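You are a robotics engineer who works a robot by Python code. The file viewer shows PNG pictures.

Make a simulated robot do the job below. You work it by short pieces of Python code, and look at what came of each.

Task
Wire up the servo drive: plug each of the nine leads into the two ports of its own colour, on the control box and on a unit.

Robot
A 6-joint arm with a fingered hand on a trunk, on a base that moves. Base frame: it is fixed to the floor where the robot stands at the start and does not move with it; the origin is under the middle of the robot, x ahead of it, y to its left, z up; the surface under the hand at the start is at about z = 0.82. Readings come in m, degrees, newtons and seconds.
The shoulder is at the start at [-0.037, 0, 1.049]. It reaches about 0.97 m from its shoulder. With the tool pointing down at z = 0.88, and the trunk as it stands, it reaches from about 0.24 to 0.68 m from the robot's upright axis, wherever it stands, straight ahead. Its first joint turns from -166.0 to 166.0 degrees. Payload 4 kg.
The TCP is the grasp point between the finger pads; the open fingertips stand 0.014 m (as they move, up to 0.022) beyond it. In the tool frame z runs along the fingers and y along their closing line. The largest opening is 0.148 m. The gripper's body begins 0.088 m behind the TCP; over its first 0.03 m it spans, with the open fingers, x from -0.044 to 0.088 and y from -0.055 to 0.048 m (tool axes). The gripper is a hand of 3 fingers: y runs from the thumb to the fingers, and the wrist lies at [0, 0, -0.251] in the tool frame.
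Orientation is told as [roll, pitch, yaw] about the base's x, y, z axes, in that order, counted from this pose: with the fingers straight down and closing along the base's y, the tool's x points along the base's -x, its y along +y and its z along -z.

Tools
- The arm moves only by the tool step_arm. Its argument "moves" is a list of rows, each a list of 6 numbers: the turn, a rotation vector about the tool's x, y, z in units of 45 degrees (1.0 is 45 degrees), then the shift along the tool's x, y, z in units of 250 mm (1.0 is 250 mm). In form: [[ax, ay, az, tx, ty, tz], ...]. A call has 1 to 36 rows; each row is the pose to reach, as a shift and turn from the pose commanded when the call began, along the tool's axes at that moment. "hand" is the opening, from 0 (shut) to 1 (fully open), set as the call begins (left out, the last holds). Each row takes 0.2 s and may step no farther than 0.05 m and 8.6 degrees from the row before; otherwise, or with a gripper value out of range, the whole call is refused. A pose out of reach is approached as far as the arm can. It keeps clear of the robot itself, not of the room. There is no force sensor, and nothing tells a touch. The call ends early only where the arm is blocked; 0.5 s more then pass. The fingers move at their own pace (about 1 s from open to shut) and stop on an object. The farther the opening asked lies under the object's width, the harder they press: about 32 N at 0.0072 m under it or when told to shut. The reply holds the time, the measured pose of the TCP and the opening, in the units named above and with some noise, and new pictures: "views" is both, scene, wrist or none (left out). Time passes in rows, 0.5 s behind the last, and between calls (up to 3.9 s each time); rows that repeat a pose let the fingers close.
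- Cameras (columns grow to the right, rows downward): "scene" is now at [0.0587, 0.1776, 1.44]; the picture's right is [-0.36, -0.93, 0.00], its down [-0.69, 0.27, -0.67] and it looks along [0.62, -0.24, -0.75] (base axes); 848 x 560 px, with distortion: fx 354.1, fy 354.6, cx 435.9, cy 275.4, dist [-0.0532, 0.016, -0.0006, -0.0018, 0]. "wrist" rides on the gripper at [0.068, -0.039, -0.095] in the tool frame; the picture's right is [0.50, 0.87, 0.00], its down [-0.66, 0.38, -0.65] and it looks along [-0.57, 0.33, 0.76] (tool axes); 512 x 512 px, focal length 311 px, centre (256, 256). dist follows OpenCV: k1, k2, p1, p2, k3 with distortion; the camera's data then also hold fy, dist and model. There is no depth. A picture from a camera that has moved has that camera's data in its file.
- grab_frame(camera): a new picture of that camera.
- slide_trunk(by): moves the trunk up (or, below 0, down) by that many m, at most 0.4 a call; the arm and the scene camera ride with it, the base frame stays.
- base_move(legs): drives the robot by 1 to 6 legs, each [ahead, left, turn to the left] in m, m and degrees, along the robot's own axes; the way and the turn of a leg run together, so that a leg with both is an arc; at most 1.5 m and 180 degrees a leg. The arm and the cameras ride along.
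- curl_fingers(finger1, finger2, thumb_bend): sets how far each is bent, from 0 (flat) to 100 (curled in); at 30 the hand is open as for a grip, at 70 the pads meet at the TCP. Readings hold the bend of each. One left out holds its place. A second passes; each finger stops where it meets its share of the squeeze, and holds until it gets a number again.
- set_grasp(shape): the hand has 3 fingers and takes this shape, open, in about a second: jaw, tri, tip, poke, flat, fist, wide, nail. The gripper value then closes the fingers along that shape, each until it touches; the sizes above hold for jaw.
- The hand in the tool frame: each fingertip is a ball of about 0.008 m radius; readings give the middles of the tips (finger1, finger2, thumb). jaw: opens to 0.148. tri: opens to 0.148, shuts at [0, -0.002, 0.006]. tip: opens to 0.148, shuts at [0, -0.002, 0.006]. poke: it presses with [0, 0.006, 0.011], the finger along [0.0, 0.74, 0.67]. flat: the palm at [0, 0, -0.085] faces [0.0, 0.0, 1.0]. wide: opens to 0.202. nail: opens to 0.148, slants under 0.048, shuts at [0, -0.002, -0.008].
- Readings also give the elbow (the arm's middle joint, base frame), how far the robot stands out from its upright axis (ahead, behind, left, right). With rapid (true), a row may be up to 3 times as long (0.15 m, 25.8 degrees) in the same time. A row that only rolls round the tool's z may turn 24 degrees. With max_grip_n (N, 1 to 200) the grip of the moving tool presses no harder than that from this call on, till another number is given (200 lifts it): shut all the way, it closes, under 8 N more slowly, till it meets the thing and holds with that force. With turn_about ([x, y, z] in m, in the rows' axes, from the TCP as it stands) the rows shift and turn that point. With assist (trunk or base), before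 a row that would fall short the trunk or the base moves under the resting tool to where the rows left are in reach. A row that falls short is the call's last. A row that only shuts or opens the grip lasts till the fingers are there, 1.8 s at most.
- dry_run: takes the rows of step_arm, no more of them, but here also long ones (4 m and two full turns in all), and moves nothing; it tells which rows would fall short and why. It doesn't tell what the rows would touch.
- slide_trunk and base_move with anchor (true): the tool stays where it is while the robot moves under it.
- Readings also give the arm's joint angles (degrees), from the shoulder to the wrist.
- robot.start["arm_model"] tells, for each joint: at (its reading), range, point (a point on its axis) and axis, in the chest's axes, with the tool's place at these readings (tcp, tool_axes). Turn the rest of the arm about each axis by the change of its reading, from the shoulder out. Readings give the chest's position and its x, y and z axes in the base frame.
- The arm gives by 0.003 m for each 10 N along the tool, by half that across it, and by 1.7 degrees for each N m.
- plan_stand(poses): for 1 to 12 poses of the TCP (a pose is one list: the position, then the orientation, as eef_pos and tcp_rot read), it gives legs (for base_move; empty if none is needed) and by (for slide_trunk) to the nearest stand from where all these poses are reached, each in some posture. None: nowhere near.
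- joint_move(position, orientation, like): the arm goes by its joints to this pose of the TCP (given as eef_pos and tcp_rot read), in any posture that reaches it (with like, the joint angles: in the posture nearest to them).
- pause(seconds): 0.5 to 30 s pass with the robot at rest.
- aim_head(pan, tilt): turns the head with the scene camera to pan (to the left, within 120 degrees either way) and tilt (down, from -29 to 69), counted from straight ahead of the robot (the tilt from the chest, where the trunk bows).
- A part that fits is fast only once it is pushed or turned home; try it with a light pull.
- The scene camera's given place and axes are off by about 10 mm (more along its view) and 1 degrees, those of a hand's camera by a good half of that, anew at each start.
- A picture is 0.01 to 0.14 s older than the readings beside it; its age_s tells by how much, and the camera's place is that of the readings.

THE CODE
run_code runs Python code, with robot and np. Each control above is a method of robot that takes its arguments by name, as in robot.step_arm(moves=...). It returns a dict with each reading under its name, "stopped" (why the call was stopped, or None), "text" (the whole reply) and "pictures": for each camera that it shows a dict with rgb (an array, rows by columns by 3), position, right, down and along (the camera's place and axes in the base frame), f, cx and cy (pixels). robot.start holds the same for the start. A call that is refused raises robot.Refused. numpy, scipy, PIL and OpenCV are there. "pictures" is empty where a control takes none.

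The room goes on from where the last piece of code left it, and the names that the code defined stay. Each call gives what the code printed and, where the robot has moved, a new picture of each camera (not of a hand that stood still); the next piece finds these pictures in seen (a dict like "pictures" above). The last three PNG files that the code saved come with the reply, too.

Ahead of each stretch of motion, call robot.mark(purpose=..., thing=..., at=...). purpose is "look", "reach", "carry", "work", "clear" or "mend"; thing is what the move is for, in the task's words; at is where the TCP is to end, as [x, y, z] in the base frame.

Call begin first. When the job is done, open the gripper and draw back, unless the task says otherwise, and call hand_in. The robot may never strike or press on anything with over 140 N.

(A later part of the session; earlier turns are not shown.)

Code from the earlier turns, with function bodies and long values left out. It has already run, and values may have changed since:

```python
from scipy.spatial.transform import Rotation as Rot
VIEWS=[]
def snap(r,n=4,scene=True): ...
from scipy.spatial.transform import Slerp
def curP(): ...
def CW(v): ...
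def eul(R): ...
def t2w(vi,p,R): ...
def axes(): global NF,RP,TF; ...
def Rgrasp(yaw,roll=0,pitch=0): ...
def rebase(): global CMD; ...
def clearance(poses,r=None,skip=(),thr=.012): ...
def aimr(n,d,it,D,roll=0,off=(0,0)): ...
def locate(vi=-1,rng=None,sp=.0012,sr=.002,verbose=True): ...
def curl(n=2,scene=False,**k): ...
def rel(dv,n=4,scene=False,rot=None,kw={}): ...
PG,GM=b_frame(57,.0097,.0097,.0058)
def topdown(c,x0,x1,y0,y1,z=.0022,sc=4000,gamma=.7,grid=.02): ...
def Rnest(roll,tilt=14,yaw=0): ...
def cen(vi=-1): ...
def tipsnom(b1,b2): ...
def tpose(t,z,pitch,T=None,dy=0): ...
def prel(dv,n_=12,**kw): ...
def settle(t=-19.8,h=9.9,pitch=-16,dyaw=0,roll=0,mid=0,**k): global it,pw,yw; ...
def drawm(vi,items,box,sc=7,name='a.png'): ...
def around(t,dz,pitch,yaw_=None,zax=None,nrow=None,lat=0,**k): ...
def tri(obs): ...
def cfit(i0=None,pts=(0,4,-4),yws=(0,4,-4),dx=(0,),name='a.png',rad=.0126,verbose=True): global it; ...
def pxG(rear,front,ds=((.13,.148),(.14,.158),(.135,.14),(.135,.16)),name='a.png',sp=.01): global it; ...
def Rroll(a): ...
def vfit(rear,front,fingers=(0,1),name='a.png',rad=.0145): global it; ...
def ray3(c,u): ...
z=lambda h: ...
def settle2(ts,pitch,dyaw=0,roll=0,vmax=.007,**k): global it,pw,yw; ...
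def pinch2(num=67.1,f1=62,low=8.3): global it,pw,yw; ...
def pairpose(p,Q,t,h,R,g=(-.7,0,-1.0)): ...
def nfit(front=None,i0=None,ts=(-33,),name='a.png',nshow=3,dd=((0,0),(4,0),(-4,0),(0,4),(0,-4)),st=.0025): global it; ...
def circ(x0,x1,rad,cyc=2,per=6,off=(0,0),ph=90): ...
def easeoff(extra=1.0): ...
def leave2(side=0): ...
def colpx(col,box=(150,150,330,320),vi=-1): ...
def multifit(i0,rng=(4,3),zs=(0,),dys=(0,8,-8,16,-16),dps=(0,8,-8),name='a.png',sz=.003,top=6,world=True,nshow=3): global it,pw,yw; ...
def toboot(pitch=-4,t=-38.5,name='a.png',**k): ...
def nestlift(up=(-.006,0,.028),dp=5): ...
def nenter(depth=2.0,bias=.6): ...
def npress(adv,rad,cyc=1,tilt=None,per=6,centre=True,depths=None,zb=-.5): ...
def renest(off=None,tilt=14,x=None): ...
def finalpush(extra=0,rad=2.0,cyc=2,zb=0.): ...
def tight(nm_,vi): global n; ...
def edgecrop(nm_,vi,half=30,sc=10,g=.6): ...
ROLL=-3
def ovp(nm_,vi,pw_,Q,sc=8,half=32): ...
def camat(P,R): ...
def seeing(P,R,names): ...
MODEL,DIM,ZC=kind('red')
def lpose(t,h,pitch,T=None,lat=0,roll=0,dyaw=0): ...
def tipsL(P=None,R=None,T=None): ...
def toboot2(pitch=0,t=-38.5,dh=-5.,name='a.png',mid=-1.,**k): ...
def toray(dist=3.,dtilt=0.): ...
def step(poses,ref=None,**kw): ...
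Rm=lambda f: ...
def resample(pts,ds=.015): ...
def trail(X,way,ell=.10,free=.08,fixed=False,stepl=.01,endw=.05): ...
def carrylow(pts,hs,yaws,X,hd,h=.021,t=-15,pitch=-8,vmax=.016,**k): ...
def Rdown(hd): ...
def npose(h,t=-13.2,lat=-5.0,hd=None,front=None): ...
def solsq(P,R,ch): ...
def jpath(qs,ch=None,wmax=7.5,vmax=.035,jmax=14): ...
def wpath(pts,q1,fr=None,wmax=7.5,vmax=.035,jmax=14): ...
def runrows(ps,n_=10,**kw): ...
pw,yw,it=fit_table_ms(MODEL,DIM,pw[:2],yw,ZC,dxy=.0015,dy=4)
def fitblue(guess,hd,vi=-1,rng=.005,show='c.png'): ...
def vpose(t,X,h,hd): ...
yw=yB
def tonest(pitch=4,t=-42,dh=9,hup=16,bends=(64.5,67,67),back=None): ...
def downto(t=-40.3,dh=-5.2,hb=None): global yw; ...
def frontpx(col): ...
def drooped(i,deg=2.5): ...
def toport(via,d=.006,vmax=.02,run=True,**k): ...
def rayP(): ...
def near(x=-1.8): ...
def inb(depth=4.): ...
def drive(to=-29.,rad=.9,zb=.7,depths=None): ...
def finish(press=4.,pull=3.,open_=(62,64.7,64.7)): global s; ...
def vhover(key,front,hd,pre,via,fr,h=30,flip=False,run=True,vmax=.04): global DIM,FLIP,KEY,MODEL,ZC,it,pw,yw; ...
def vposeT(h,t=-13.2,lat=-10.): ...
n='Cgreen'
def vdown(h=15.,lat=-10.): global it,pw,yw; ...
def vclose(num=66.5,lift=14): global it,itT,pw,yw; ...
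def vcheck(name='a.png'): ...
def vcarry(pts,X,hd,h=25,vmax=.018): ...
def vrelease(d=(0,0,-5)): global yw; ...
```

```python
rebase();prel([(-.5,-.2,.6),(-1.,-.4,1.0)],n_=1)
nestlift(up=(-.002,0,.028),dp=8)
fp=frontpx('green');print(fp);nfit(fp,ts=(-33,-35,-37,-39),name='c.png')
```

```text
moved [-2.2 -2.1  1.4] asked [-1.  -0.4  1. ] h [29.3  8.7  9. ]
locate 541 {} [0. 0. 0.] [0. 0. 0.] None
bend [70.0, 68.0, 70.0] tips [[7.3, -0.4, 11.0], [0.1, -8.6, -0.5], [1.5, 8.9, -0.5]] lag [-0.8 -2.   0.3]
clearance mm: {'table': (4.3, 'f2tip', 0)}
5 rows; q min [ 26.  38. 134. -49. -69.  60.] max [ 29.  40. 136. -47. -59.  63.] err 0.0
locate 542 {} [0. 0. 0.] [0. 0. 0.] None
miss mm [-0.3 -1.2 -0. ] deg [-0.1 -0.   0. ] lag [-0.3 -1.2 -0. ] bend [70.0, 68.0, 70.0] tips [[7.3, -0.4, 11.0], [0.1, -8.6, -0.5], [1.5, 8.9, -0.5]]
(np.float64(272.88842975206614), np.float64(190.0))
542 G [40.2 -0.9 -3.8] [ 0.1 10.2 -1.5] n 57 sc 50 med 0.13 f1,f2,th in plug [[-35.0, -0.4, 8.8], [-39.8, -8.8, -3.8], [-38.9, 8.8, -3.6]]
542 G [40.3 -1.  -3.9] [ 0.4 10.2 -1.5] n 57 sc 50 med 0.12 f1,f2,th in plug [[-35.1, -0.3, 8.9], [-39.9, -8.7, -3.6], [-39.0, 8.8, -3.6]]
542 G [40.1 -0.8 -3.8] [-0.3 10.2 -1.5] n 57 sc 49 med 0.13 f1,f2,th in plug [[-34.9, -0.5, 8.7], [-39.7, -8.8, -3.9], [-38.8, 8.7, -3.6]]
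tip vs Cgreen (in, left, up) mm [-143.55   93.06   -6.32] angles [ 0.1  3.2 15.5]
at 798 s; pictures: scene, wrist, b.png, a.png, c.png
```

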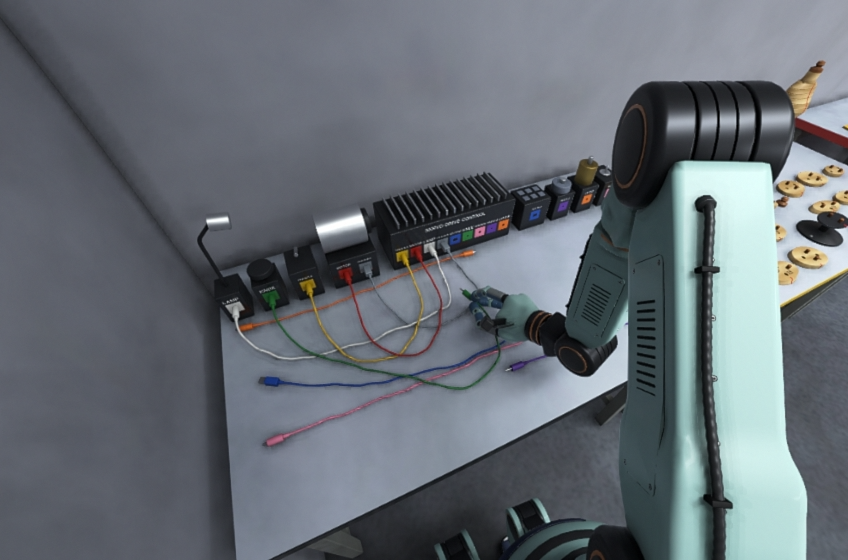

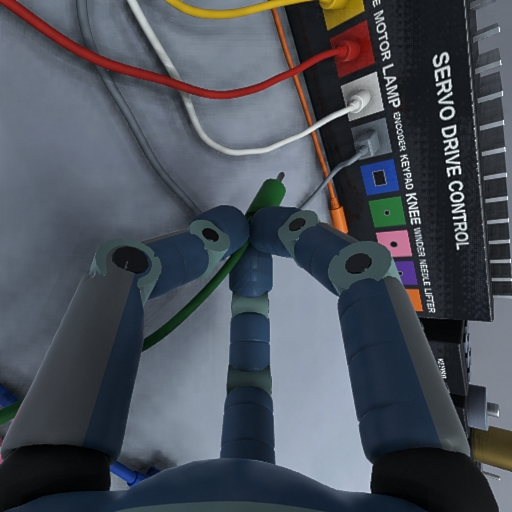

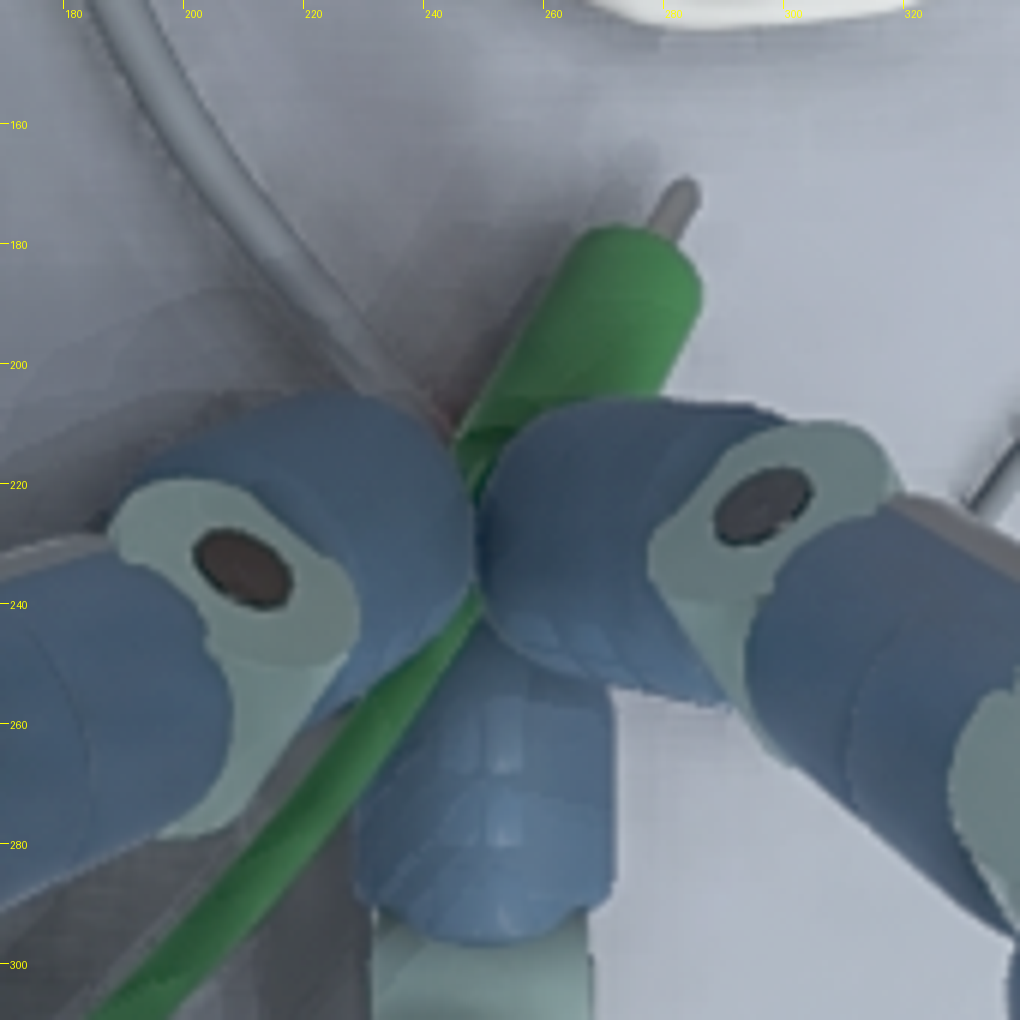

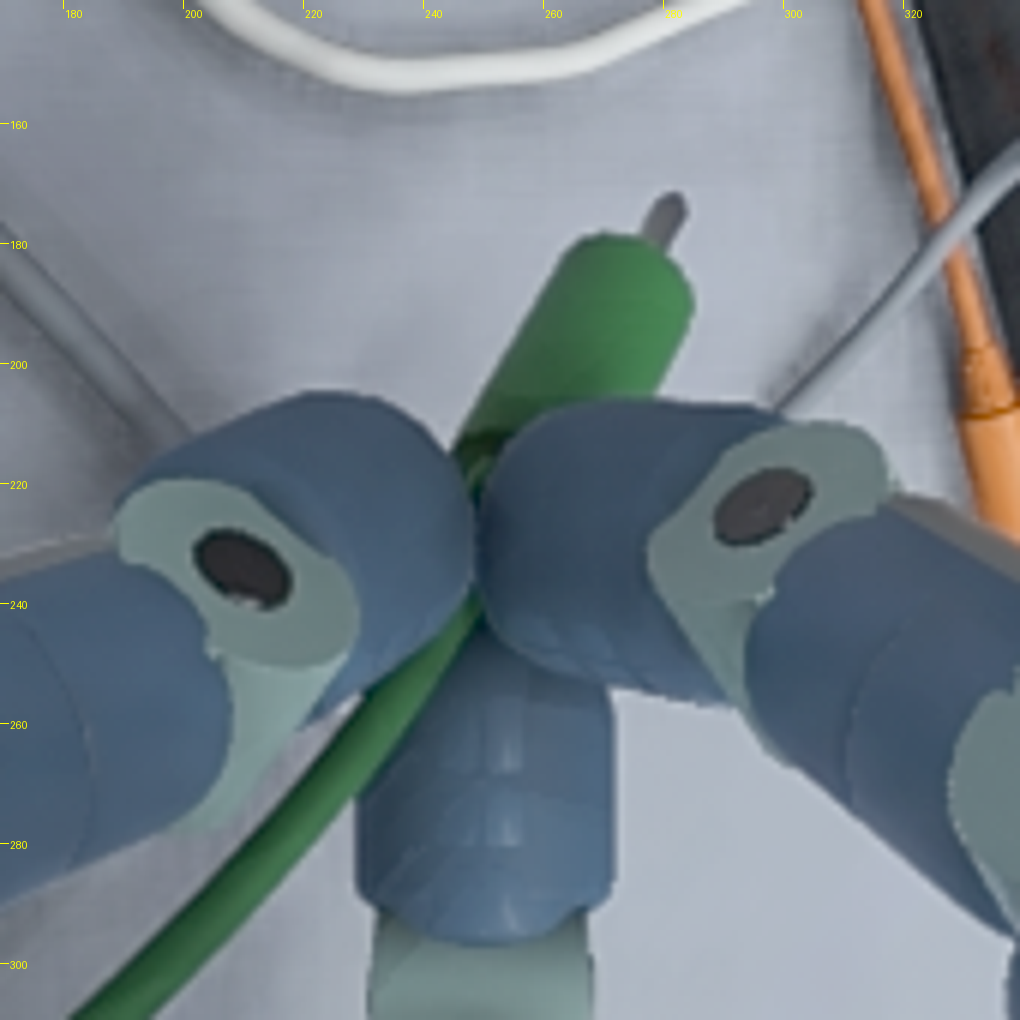

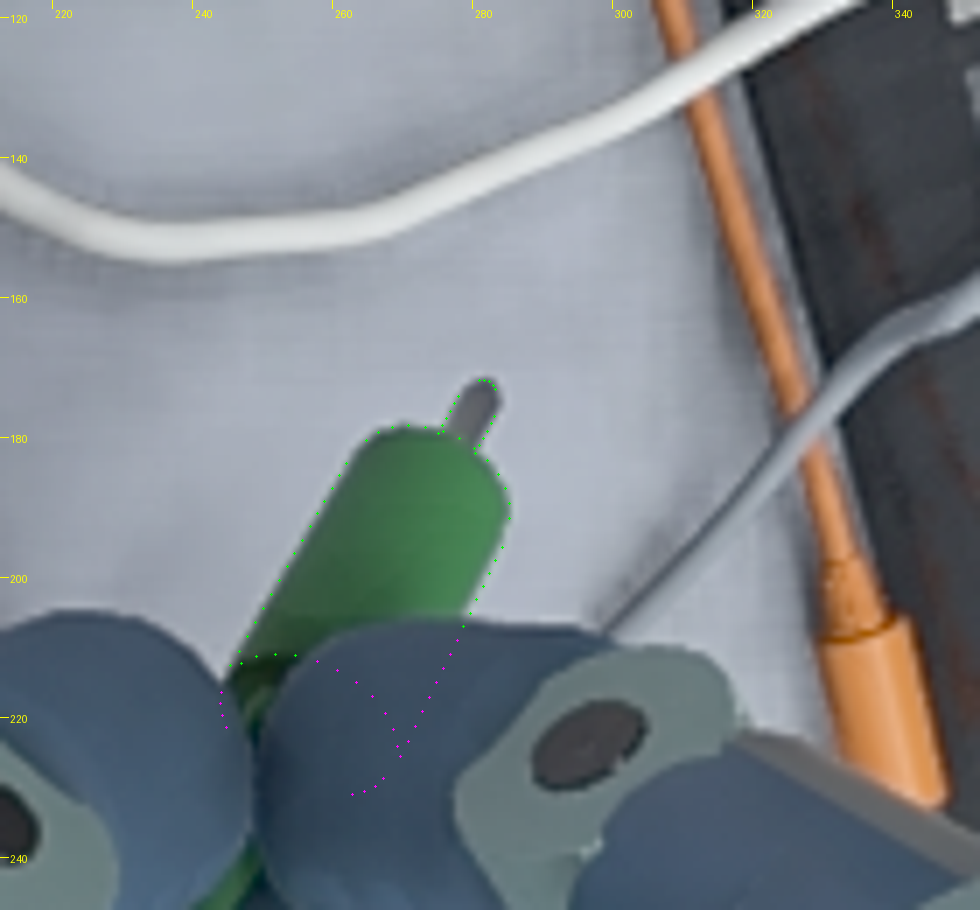

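```python
e=toport([((.675,-.03,.882),.6)])
```

```text
clearance mm: {}
11 rows; q min [ 22.  38. 115. -48. -69.  60.] max [ 29.  46. 136. -29. -61.  65.] err 0.0
locate 543 {'Cblue': 44, 'Cpink': 14, 'Cgreen': 32, 'Cgrey': 18} [ 0.62  0.06 -0.86] [ 0.   -0.03  0.05] 0.08
miss mm [ 2.2  0.3 -1.2] deg [0.2 0.2 0.3] lag [ 2.2  0.3 -1.2] bend [70.0, 68.0, 70.0] tips [[7.3, -0.4, 11.0], [0.1, -8.6, -0.5], [1.5, 8.9, -0.5]]
543 G [39.8 -3.1 -3. ] [-0.4  9.6 -3.9] n 45 sc 34 med 0.18 f1,f2,th in plug [[-34.5, 0.4, 8.4], [-39.1, -8.2, -4.1], [-38.9, 9.4, -4.0]]
543 G [40.6 -3.5 -5. ] [-0.6 13.2 -4.7] n 43 sc 29 med 0.33 f1,f2,th in plug [[-36.2, 0.3, 7.9], [-39.9, -8.4, -4.8], [-40.0, 9.2, -4.7]]
tip vs Cgreen (in, left, up) mm [-4.38 -2.03  1.86] angles [-2.5 -3.  -1.9]
at 800 s; pictures: scene, wrist, a.png
```

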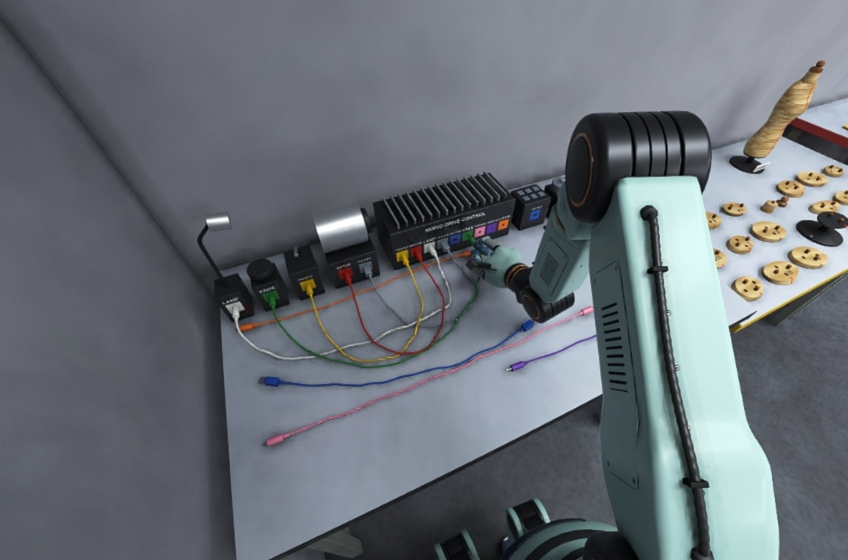

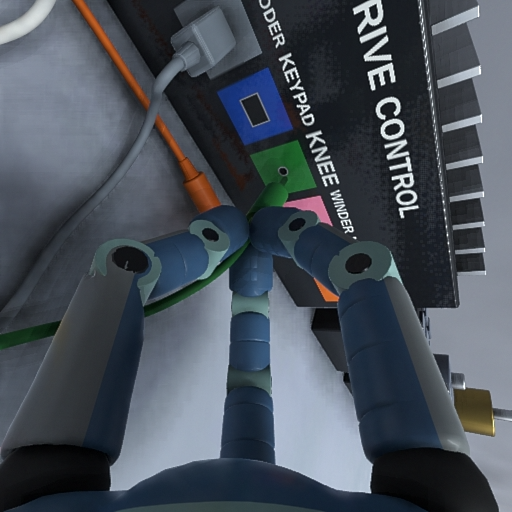

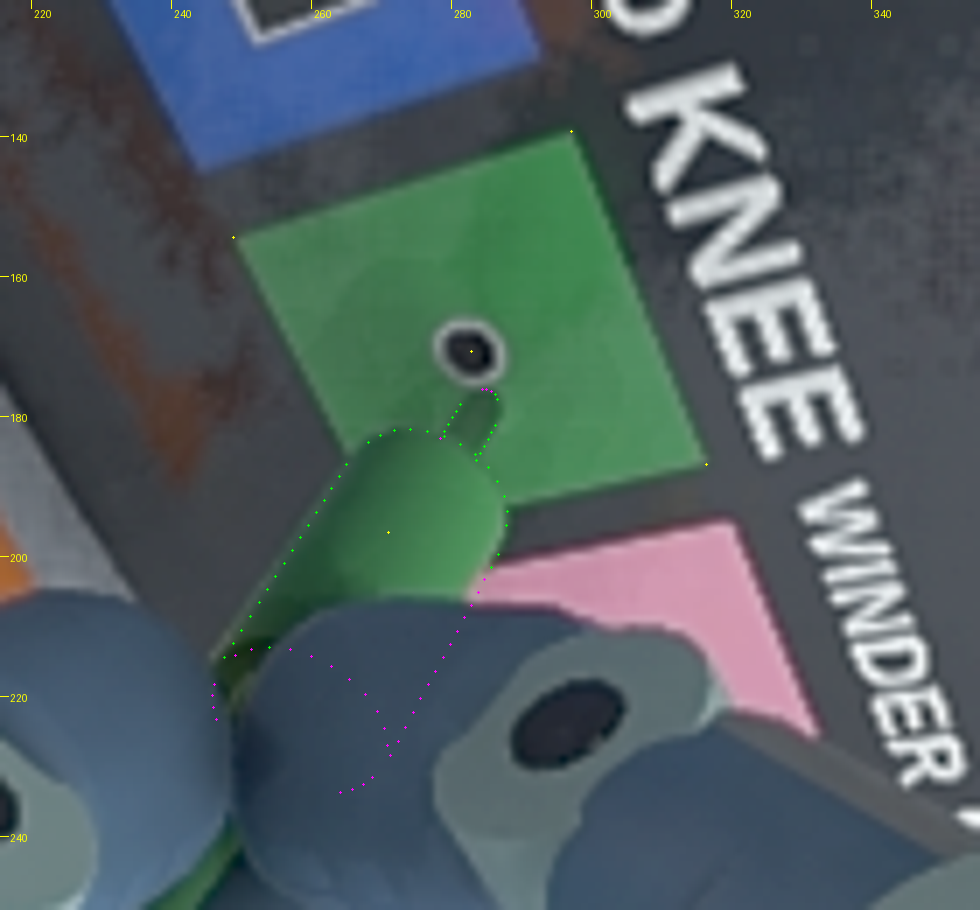

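```python
import inspect
e=near()
```

```text
locate 544 {'Cblue': 42, 'Cpink': 11, 'Cgreen': 32, 'Cgrey': 23} [0.28 1.32 0.53] [ 0.04  0.03 -0.01] 0.08
moved [ 2.28  2.83 -1.1 ] asked [ 2.58  2.59 -1.28] lag [-0.3  0.2  0.2] tips [[8.0, 0.7, 11.6], [0.9, -7.2, 0.2], [1.5, 8.9, -0.5]]
544 G [39.7 -3.3 -6.3] [-0.8 15.7 -5.7] n 50 sc 38 med 0.21 f1,f2,th in plug [[-35.6, 0.7, 8.6], [-38.5, -7.7, -4.2], [-39.3, 8.4, -4.9]]
tip vs Cgreen (in, left, up) mm [-1.49 -0.05 -3.9 ] angles [-2.5  3.1 -3.9]
off the ray [ 0.   -0.86 -4.71] ring [-52.5   3.9  -1.3] [70.0, 70.0, 70.0]
at 801 s; pictures: scene, wrist, a.png
```

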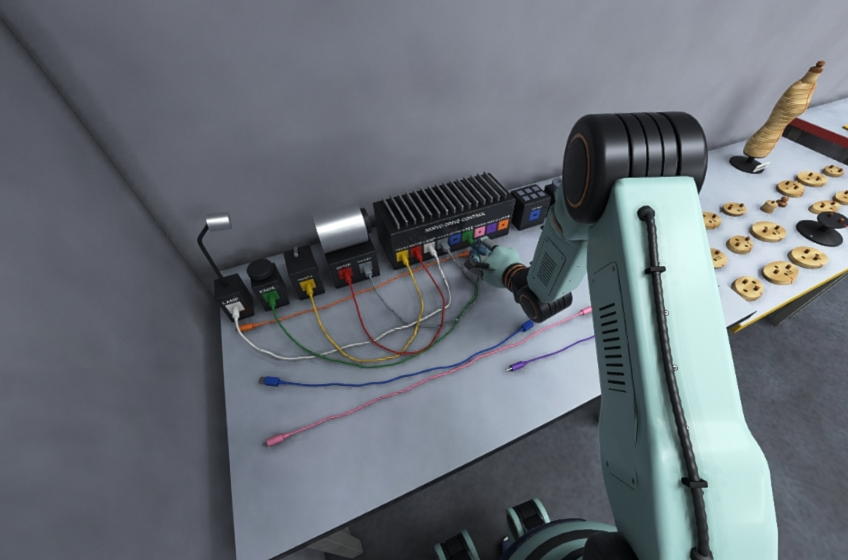

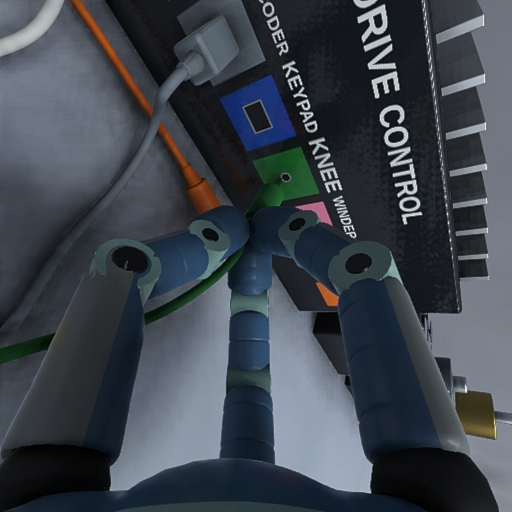

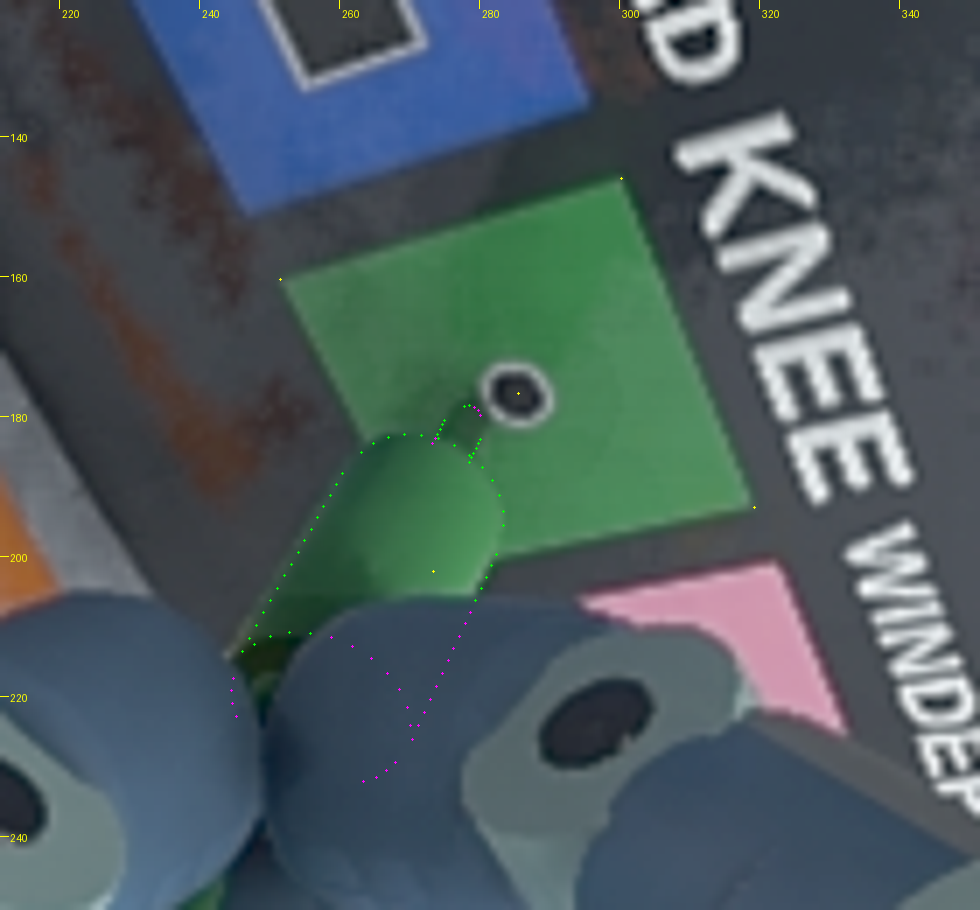

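```python
v=snap(dict(VIEWS[-1]['r']),14,False);locate();e=nfit(nshow=3,st=.001);print(cen(),eul(RP.T@curP()[1]@GM.T))
```

```text
locate 545 {'Cblue': 42, 'Cpink': 11, 'Cgreen': 32, 'Cgrey': 23} [0.29 1.32 0.52] [ 0.04  0.03 -0.01] 0.08
545 G [39.8 -3.4 -6.4] [-0.8 15.7 -5.8] n 50 sc 38 med 0.21 f1,f2,th in plug [[-35.7, 0.7, 8.6], [-38.7, -7.7, -4.2], [-39.5, 8.4, -4.9]]
545 G [39.8 -3.4 -6.4] [-0.9 15.8 -5.9] n 49 sc 38 med 0.23 f1,f2,th in plug [[-35.8, 0.7, 8.6], [-38.7, -7.7, -4.2], [-39.5, 8.4, -4.9]]
545 G [39.8 -3.5 -6.5] [-0.9 16.  -6.1] n 49 sc 37 med 0.19 f1,f2,th in plug [[-35.9, 0.7, 8.6], [-38.7, -7.7, -4.2], [-39.6, 8.3, -4.9]]
tip vs Cgreen (in, left, up) mm [-1.32 -0.18 -4.02] angles [-2.5  3.1 -4. ]
[-52.5   3.9  -1.3] [ -3.  -12.3   2.4]
at 801 s; pictures: a.png
```

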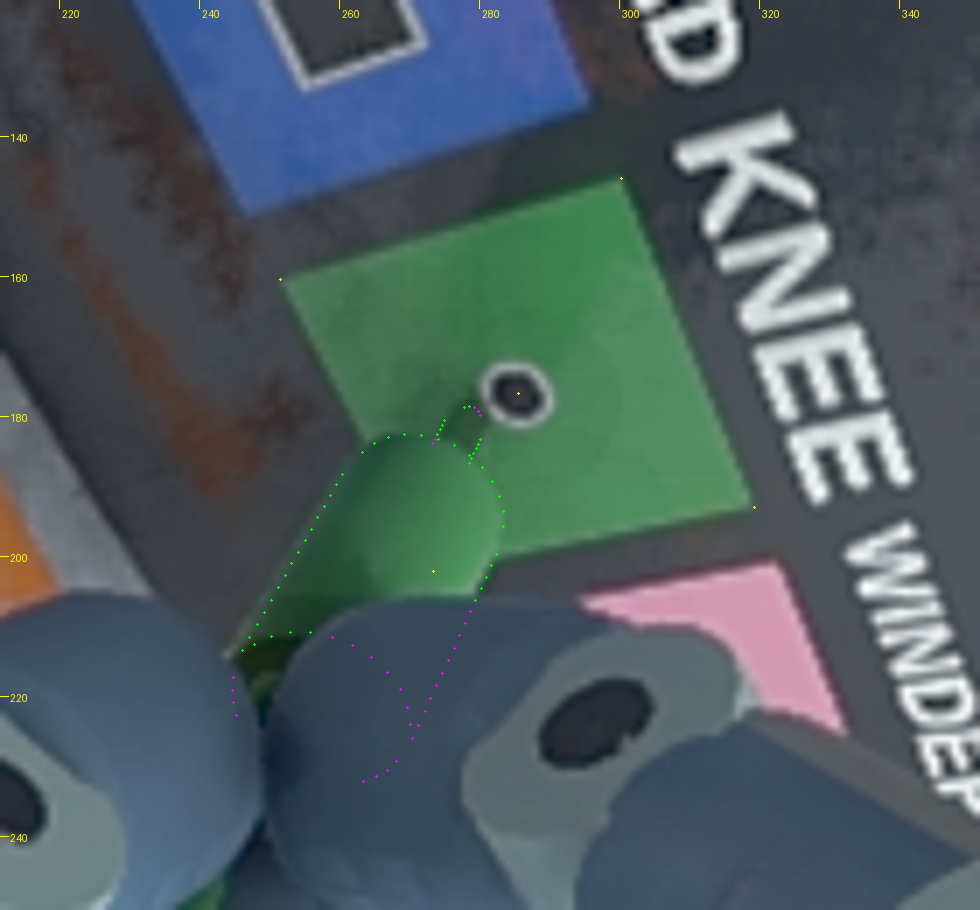

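```python
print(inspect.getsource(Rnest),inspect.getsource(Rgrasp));print(eul(RP.T@Rnest(-3,10)@GM.T),eul(RP.T@Rnest(-3,20)@GM.T))
```

```text
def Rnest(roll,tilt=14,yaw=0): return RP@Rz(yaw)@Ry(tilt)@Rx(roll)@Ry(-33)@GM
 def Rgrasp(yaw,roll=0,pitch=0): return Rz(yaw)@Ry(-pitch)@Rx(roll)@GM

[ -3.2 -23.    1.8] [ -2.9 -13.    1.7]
at 801 s; pictures: none, as the robot has not moved
```

```python
rebase();P0,R0=curP();tgt=aimr(n,.0022,drooped(it,1.),DIM,roll=ROLL,off=(.0004,.001));print(RP.T@(tgt[0]-P0)*1000,eul(RP.T@tgt[1]@GM.T))
Rm=Slerp([0,1],Rot.from_matrix([R0,tgt[1]]))
ps=[(P0+(tgt[0]-P0)*f+RP@[-.0008*(f<1),0,0],Rm(f).as_matrix()) for f in (.25,.6,.9,1)]
print(clearance(ps));runrows(ps,n_=12);e=nfit(nshow=2,st=.001);print('off the ray',(e-rayP()*e[0]).round(2),'ring',cen(),VIEWS[-1]['r']['bend'])
```

```text
[-0.6962 -3.2346  2.0451] [ -4.  -16.4   6.7]
clearance mm: {}
{'unit': (np.float64(0.04293708332866483), 'f1tip', 0), 'motor': (np.float64(0.20637248569133665), 'cam', 0), 'wall': (np.float64(0.5387410119002737), 'cam', 0), 'table': (np.float64(0.023869432610384548), 'thpip', 3), 'Ugrey': (np.float64(0.20696529842766048), 'cam', 0), 'Cgrey': (np.float64(0.04329121459309354), 'thdip', 0), 'Cyellow': (np.float64(0.13763951524618268), 'thpip', 0), 'Uyellow': (np.float64(0.3272482547419204), 'cam', 0), 'Cwhite': (np.float64(0.0743037663549941), 'thdip', 0), 'Uwhite': (np.float64(0.4742713658913954), 'cam', 0), 'Ured': (np.float64(0.24847196290200194), 'cam', 0), 'Cred': (np.float64(0.10662974674249898), 'thpip', 0), 'Ugreen': (np.float64(0.40283629504333174), 'cam', 0)}
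miss [-0.2  1.5  0.6] [-0.1 -0.1  0.2] [24.2, 48.4, 0.0, 113.4, -34.2, -67.0, 64.9] fingers [70.0, 70.0, 70.0] 0.0 [[7.2, 4.3, 6.2], [-6.3, 5.0, 4.8], [0.0, -7.1000000000000005, 6.1000000000000005]]
546 G [39.5  0.9 -2.9] [ 1.1 11.3  2. ] n 57 sc 48 med 0.13 f1,f2,th in plug [[-34.1, 0.2, 7.2], [-39.7, -7.1, -2.7], [-38.2, 6.4, -3.9]]
546 G [40.1 -2.3 -6.2] [ 0.2 17.  -2.1] n 32 sc 23 med 0.22 f1,f2,th in plug [[-36.2, 1.0, 6.8], [-40.3, -6.7, -3.6], [-39.7, 6.9, -4.7]]
tip vs Cgreen (in, left, up) mm [-4.33  8.37  6.46] angles [-3.4 -5.   8.1]
off the ray [0.   6.4  4.45] ring [-54.4   1.1   2.2] [70.0, 70.0, 70.0]
at 802 s; pictures: scene, wrist, a.png
```

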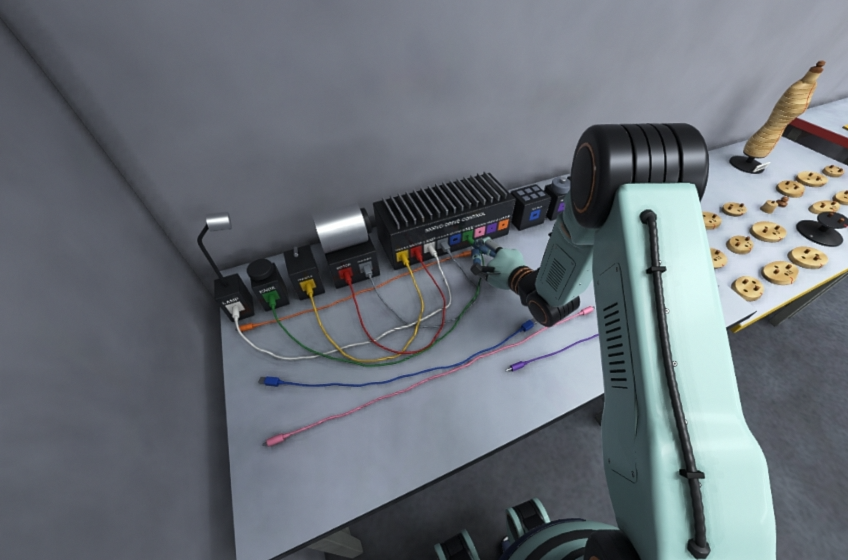

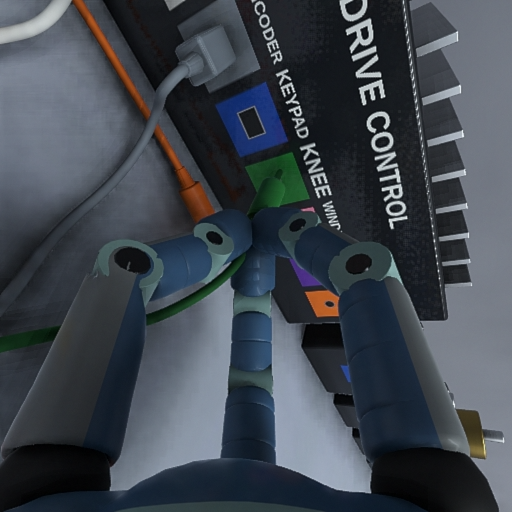

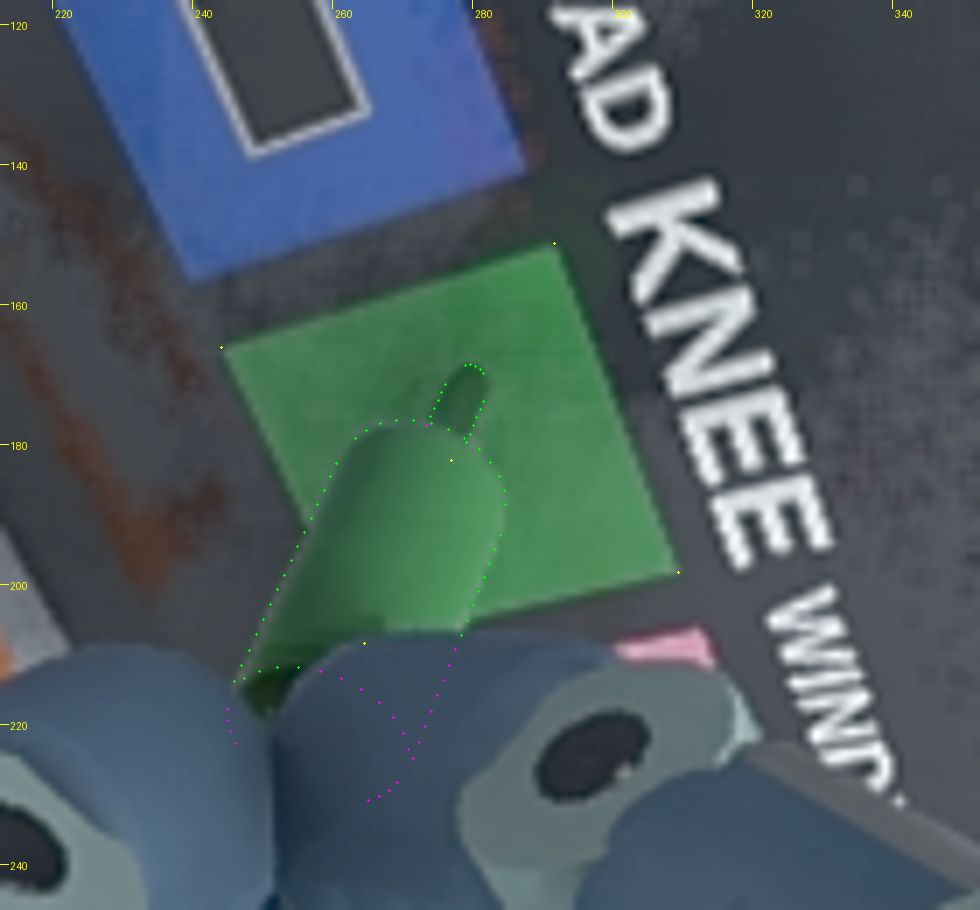

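```python
rebase();P0,R0=curP();tgt=aimr(n,.0038,it,DIM,roll=ROLL,off=(.0008,.0008));print(RP.T@(tgt[0]-P0)*1000,eul(RP.T@tgt[1]@GM.T))
Rm=Slerp([0,1],Rot.from_matrix([R0,tgt[1]]))
ps=[(P0+(tgt[0]-P0)*f+RP@[-.0005*(f<1),0,0],Rm(f).as_matrix()) for f in (.25,.6,.9,1)]
runrows(ps,n_=12);e=nfit(nshow=2,st=.001);print('off the ray',(e-rayP()*e[0]).round(2),'ring',cen(),VIEWS[-1]['r']['bend'])
```

```text
[-0.6227 -0.1094 -1.062 ] [ -2.9 -11.4  -1.4]
miss [-0.1 -0.2 -0.8] [ 0.2  0.1 -0.2] [20.3, 44.8, 0.0, 116.3, -22.9, -59.6, 64.6] fingers [70.0, 70.0, 70.0] 0.0 [[7.2, 4.3, 6.2], [-6.3, 5.0, 4.8], [0.3, -7.4, 5.3]]
547 G [38.8  1.6 -3.2] [ 1.2 11.7  2.3] n 53 sc 45 med 0.08 f1,f2,th in plug [[-33.6, -0.3, 7.5], [-39.2, -7.6, -2.6], [-38.5, 6.5, -3.3]]
547 G [38.8  1.6 -3.2] [ 1.2 11.7  2.3] n 53 sc 45 med 0.08 f1,f2,th in plug [[-33.6, -0.3, 7.5], [-39.2, -7.6, -2.6], [-38.5, 6.5, -3.3]]
tip vs Cgreen (in, left, up) mm [-4.42  1.11 -0.68] angles [-1.9  0.5  0.1]
off the ray [ 0.   -1.51 -3.24] ring [-54.9   0.6   0.4] [70.0, 70.0, 70.0]
at 803 s; pictures: scene, wrist, a.png
```

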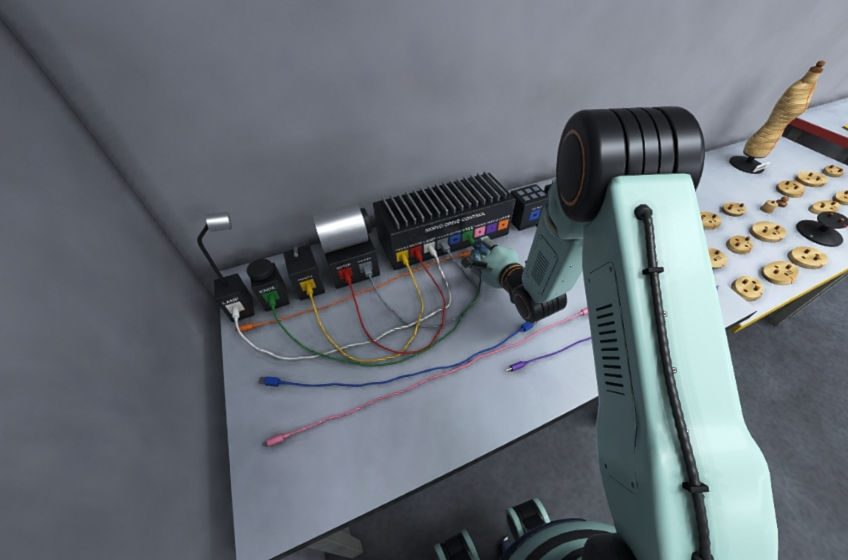

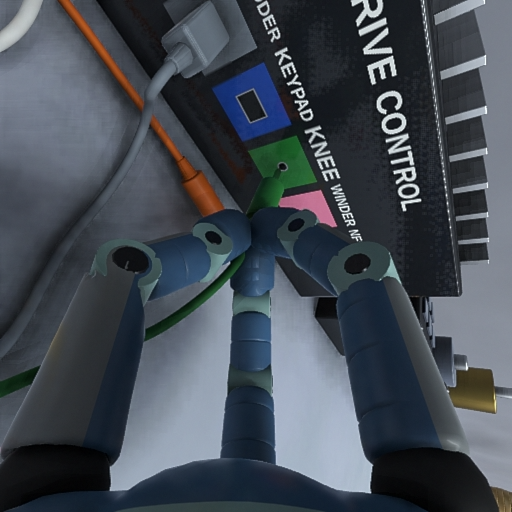

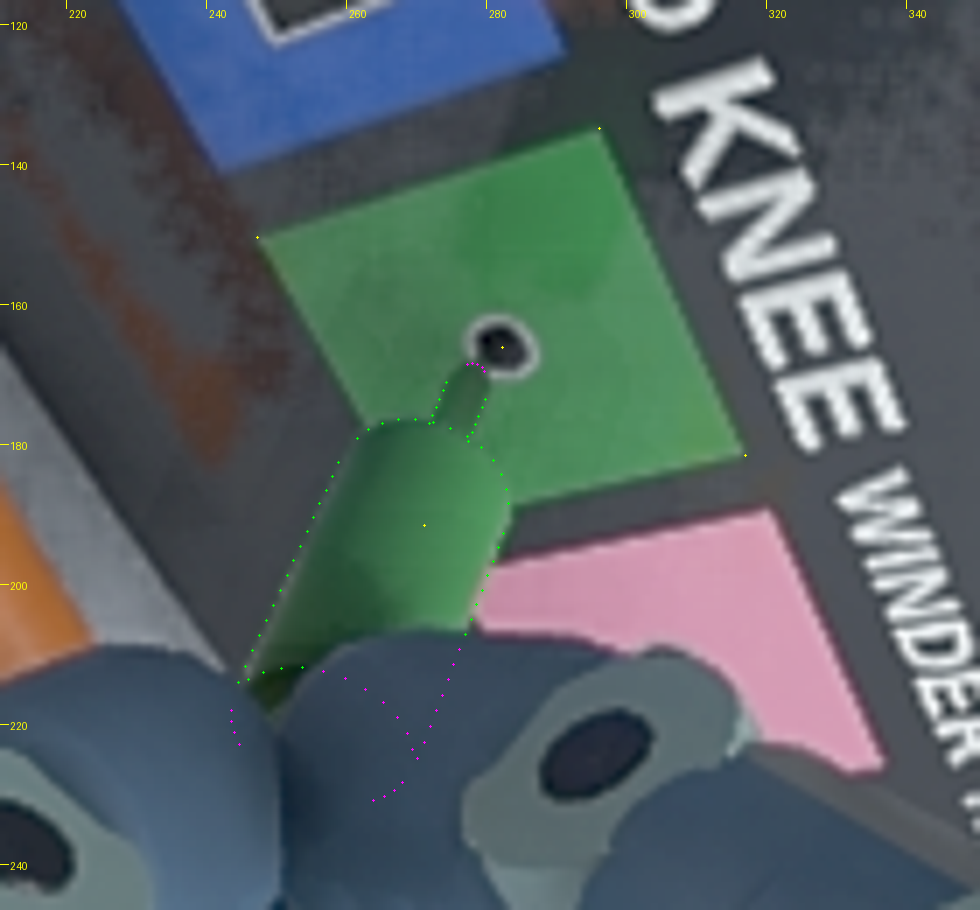

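```python
rebase();rel([(.3,.2,1.9),(1.5,.2,2.0),(3.3,.2,2.0),(6.,0,1.6)],n=12);e=nfit(nshow=2,st=.002);print('ring',cen(),VIEWS[-1]['r']['bend'])
```

```text
locate 548 {'Cblue': 43, 'Cpink': 13, 'Cgreen': 31, 'Cgrey': 20} [1.14 0.25 0.86] [0.04 0.02 0.04] 0.08
moved [5.87 0.03 2.62] asked [6.  0.  1.6] lag [-0.1  0.   1. ] tips [[7.5, -0.1, 10.9], [0.2, -7.5, 2.1], [0.3, 6.6, 1.5]]
548 G [38.   1.8 -3.5] [ 1.2 12.4  2.5] n 41 sc 33 med 0.14 f1,f2,th in plug [[-32.9, -0.4, 7.5], [-38.5, -7.7, -2.6], [-37.6, 6.4, -3.3]]
548 G [38.   1.8 -3.4] [ 1.2 12.4  2.5] n 41 sc 33 med 0.13 f1,f2,th in plug [[-32.9, -0.4, 7.5], [-38.5, -7.7, -2.6], [-37.6, 6.4, -3.3]]
tip vs Cgreen (in, left, up) mm [0.67 1.36 1.4 ] angles [-2.   1.2  0.2]
ring [-49.    0.6   3. ] [70.0, 70.0, 69.0]
at 804 s; pictures: scene, wrist, a.png
```

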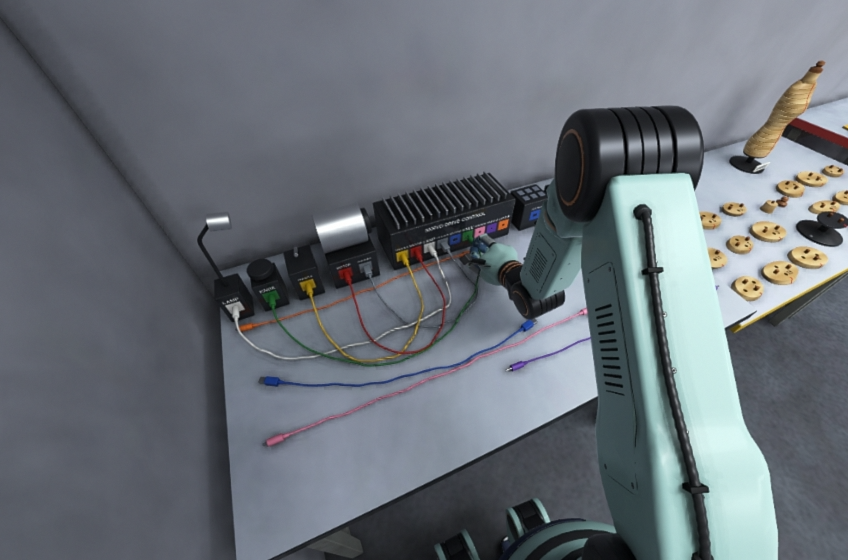

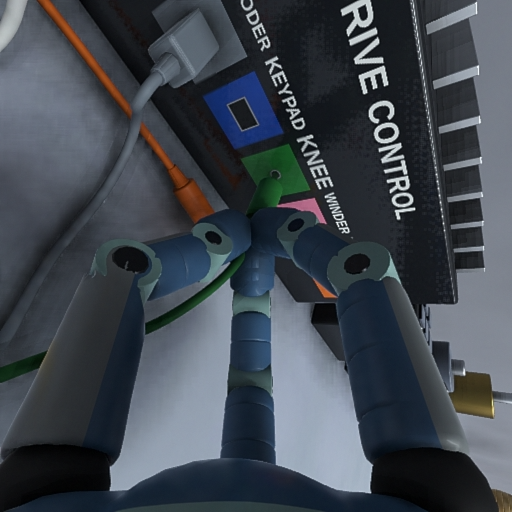

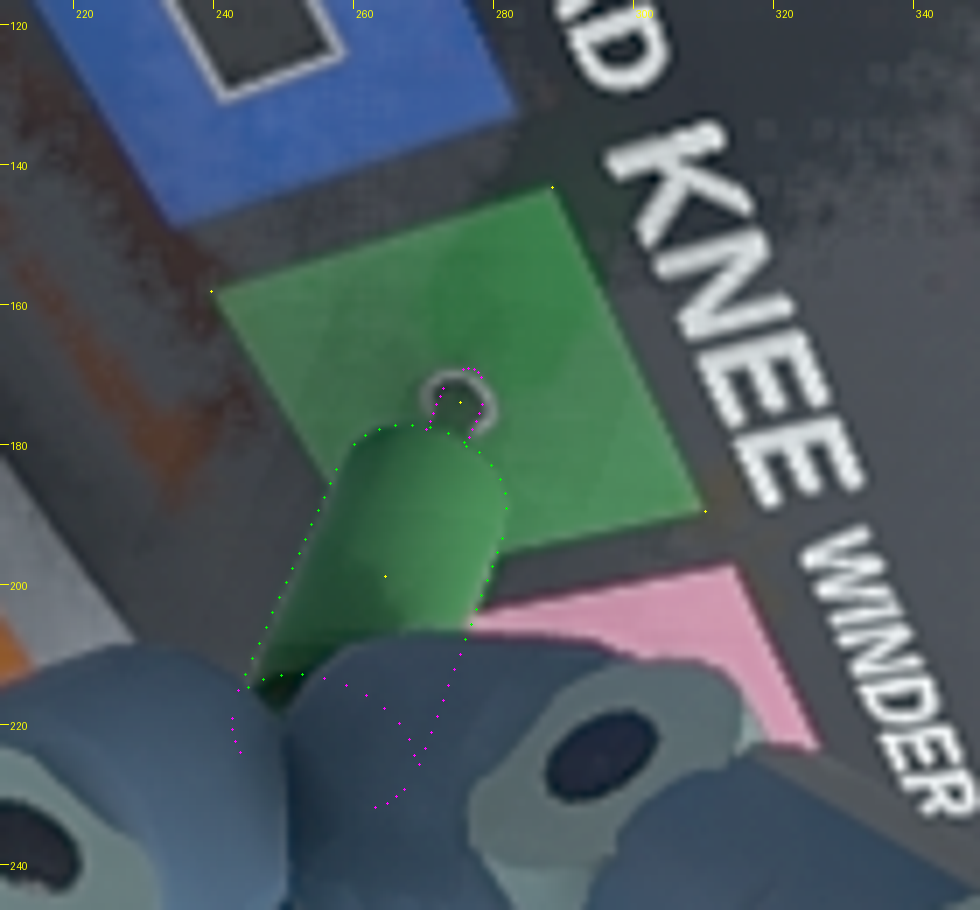

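```python
rebase();npress(7,.7,cyc=2,tilt=11,zb=.7,depths=[7,9,11])
```

```text
centre [-49.    0.6   3. ] turn [ -0.4 -10.7   3.2]
clearance mm: {}
locate 549 {'Cpurple': 7, 'Cgreen': 31, 'Cgrey': 26, 'Corange': 15, 'Cblue': 31, 'Cpink': 3, 'Cwhite': 1} [0.29 0.77 0.17] [ 0.08  0.06 -0.07] 0.11
bend [70.0, 68.0, 70.0] lag [-3.8 -0.3  1.7] tips [[-43.6, 0.3, 9.8], [-43.1, -7.0, -3.8], [-42.2, 8.6, -5.2]] hand [ -3.2 -21.9   1.5]
[-43.    0.6   0.3]
at 808 s; pictures: scene, wrist, a.png
```

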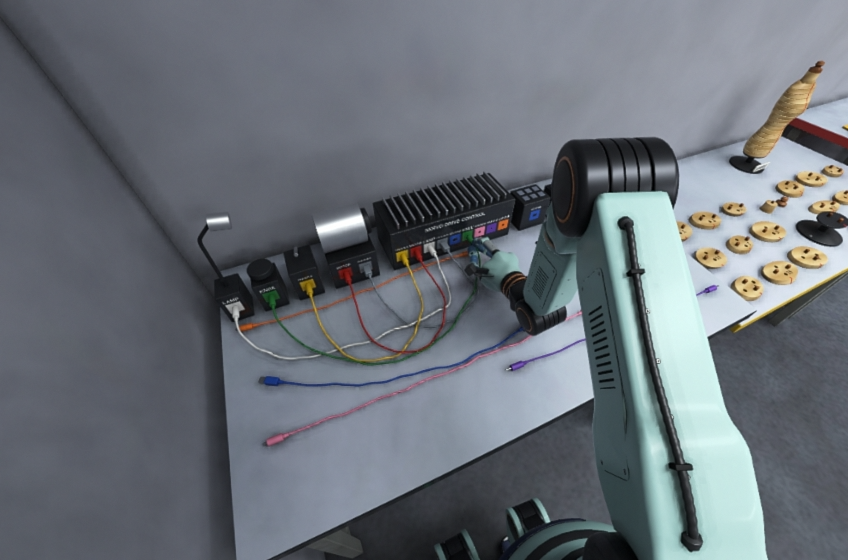

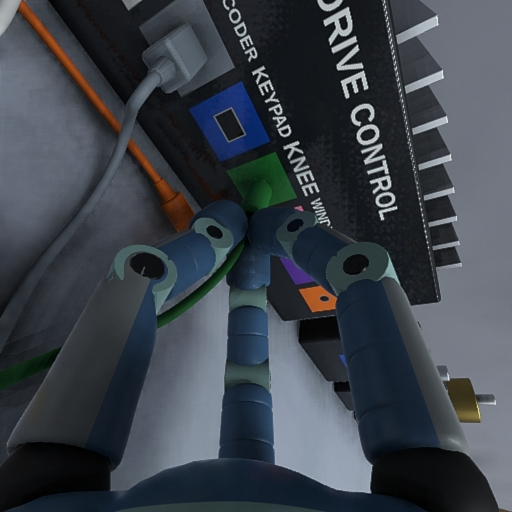

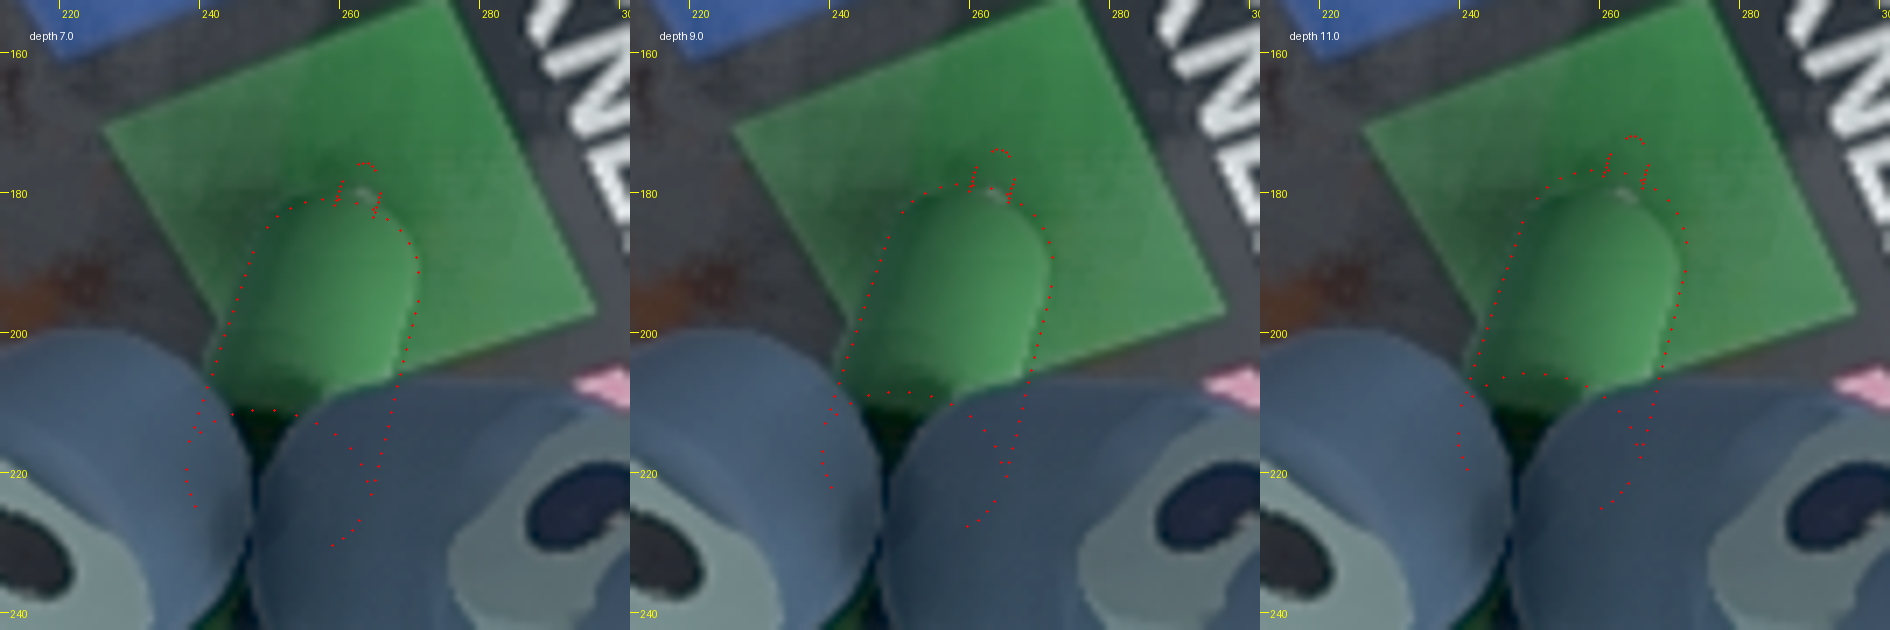

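```python
drive()
```

```text
locate 550 {'Cpurple': 21, 'Cgreen': 21, 'Cgrey': 30, 'Corange': 20, 'Cblue': 30, 'Cpink': 4, 'Cwhite': 4} [ 1.25 -0.04  0.63] [ 0.1  0.1 -0.1] 0.11
moved [15.    0.93  0.14] asked [14.  -0.4  0.4] lag [ 1.   1.3 -0.3] tips [[7.9, 1.3, 10.0], [-3.5, 1.2, -6.5], [0.6, 9.7, -1.6]]
ring [-30.2   4.8  -2. ] [69.0, 71.0, 70.0]
at 811 s; pictures: scene, wrist, a.png
```

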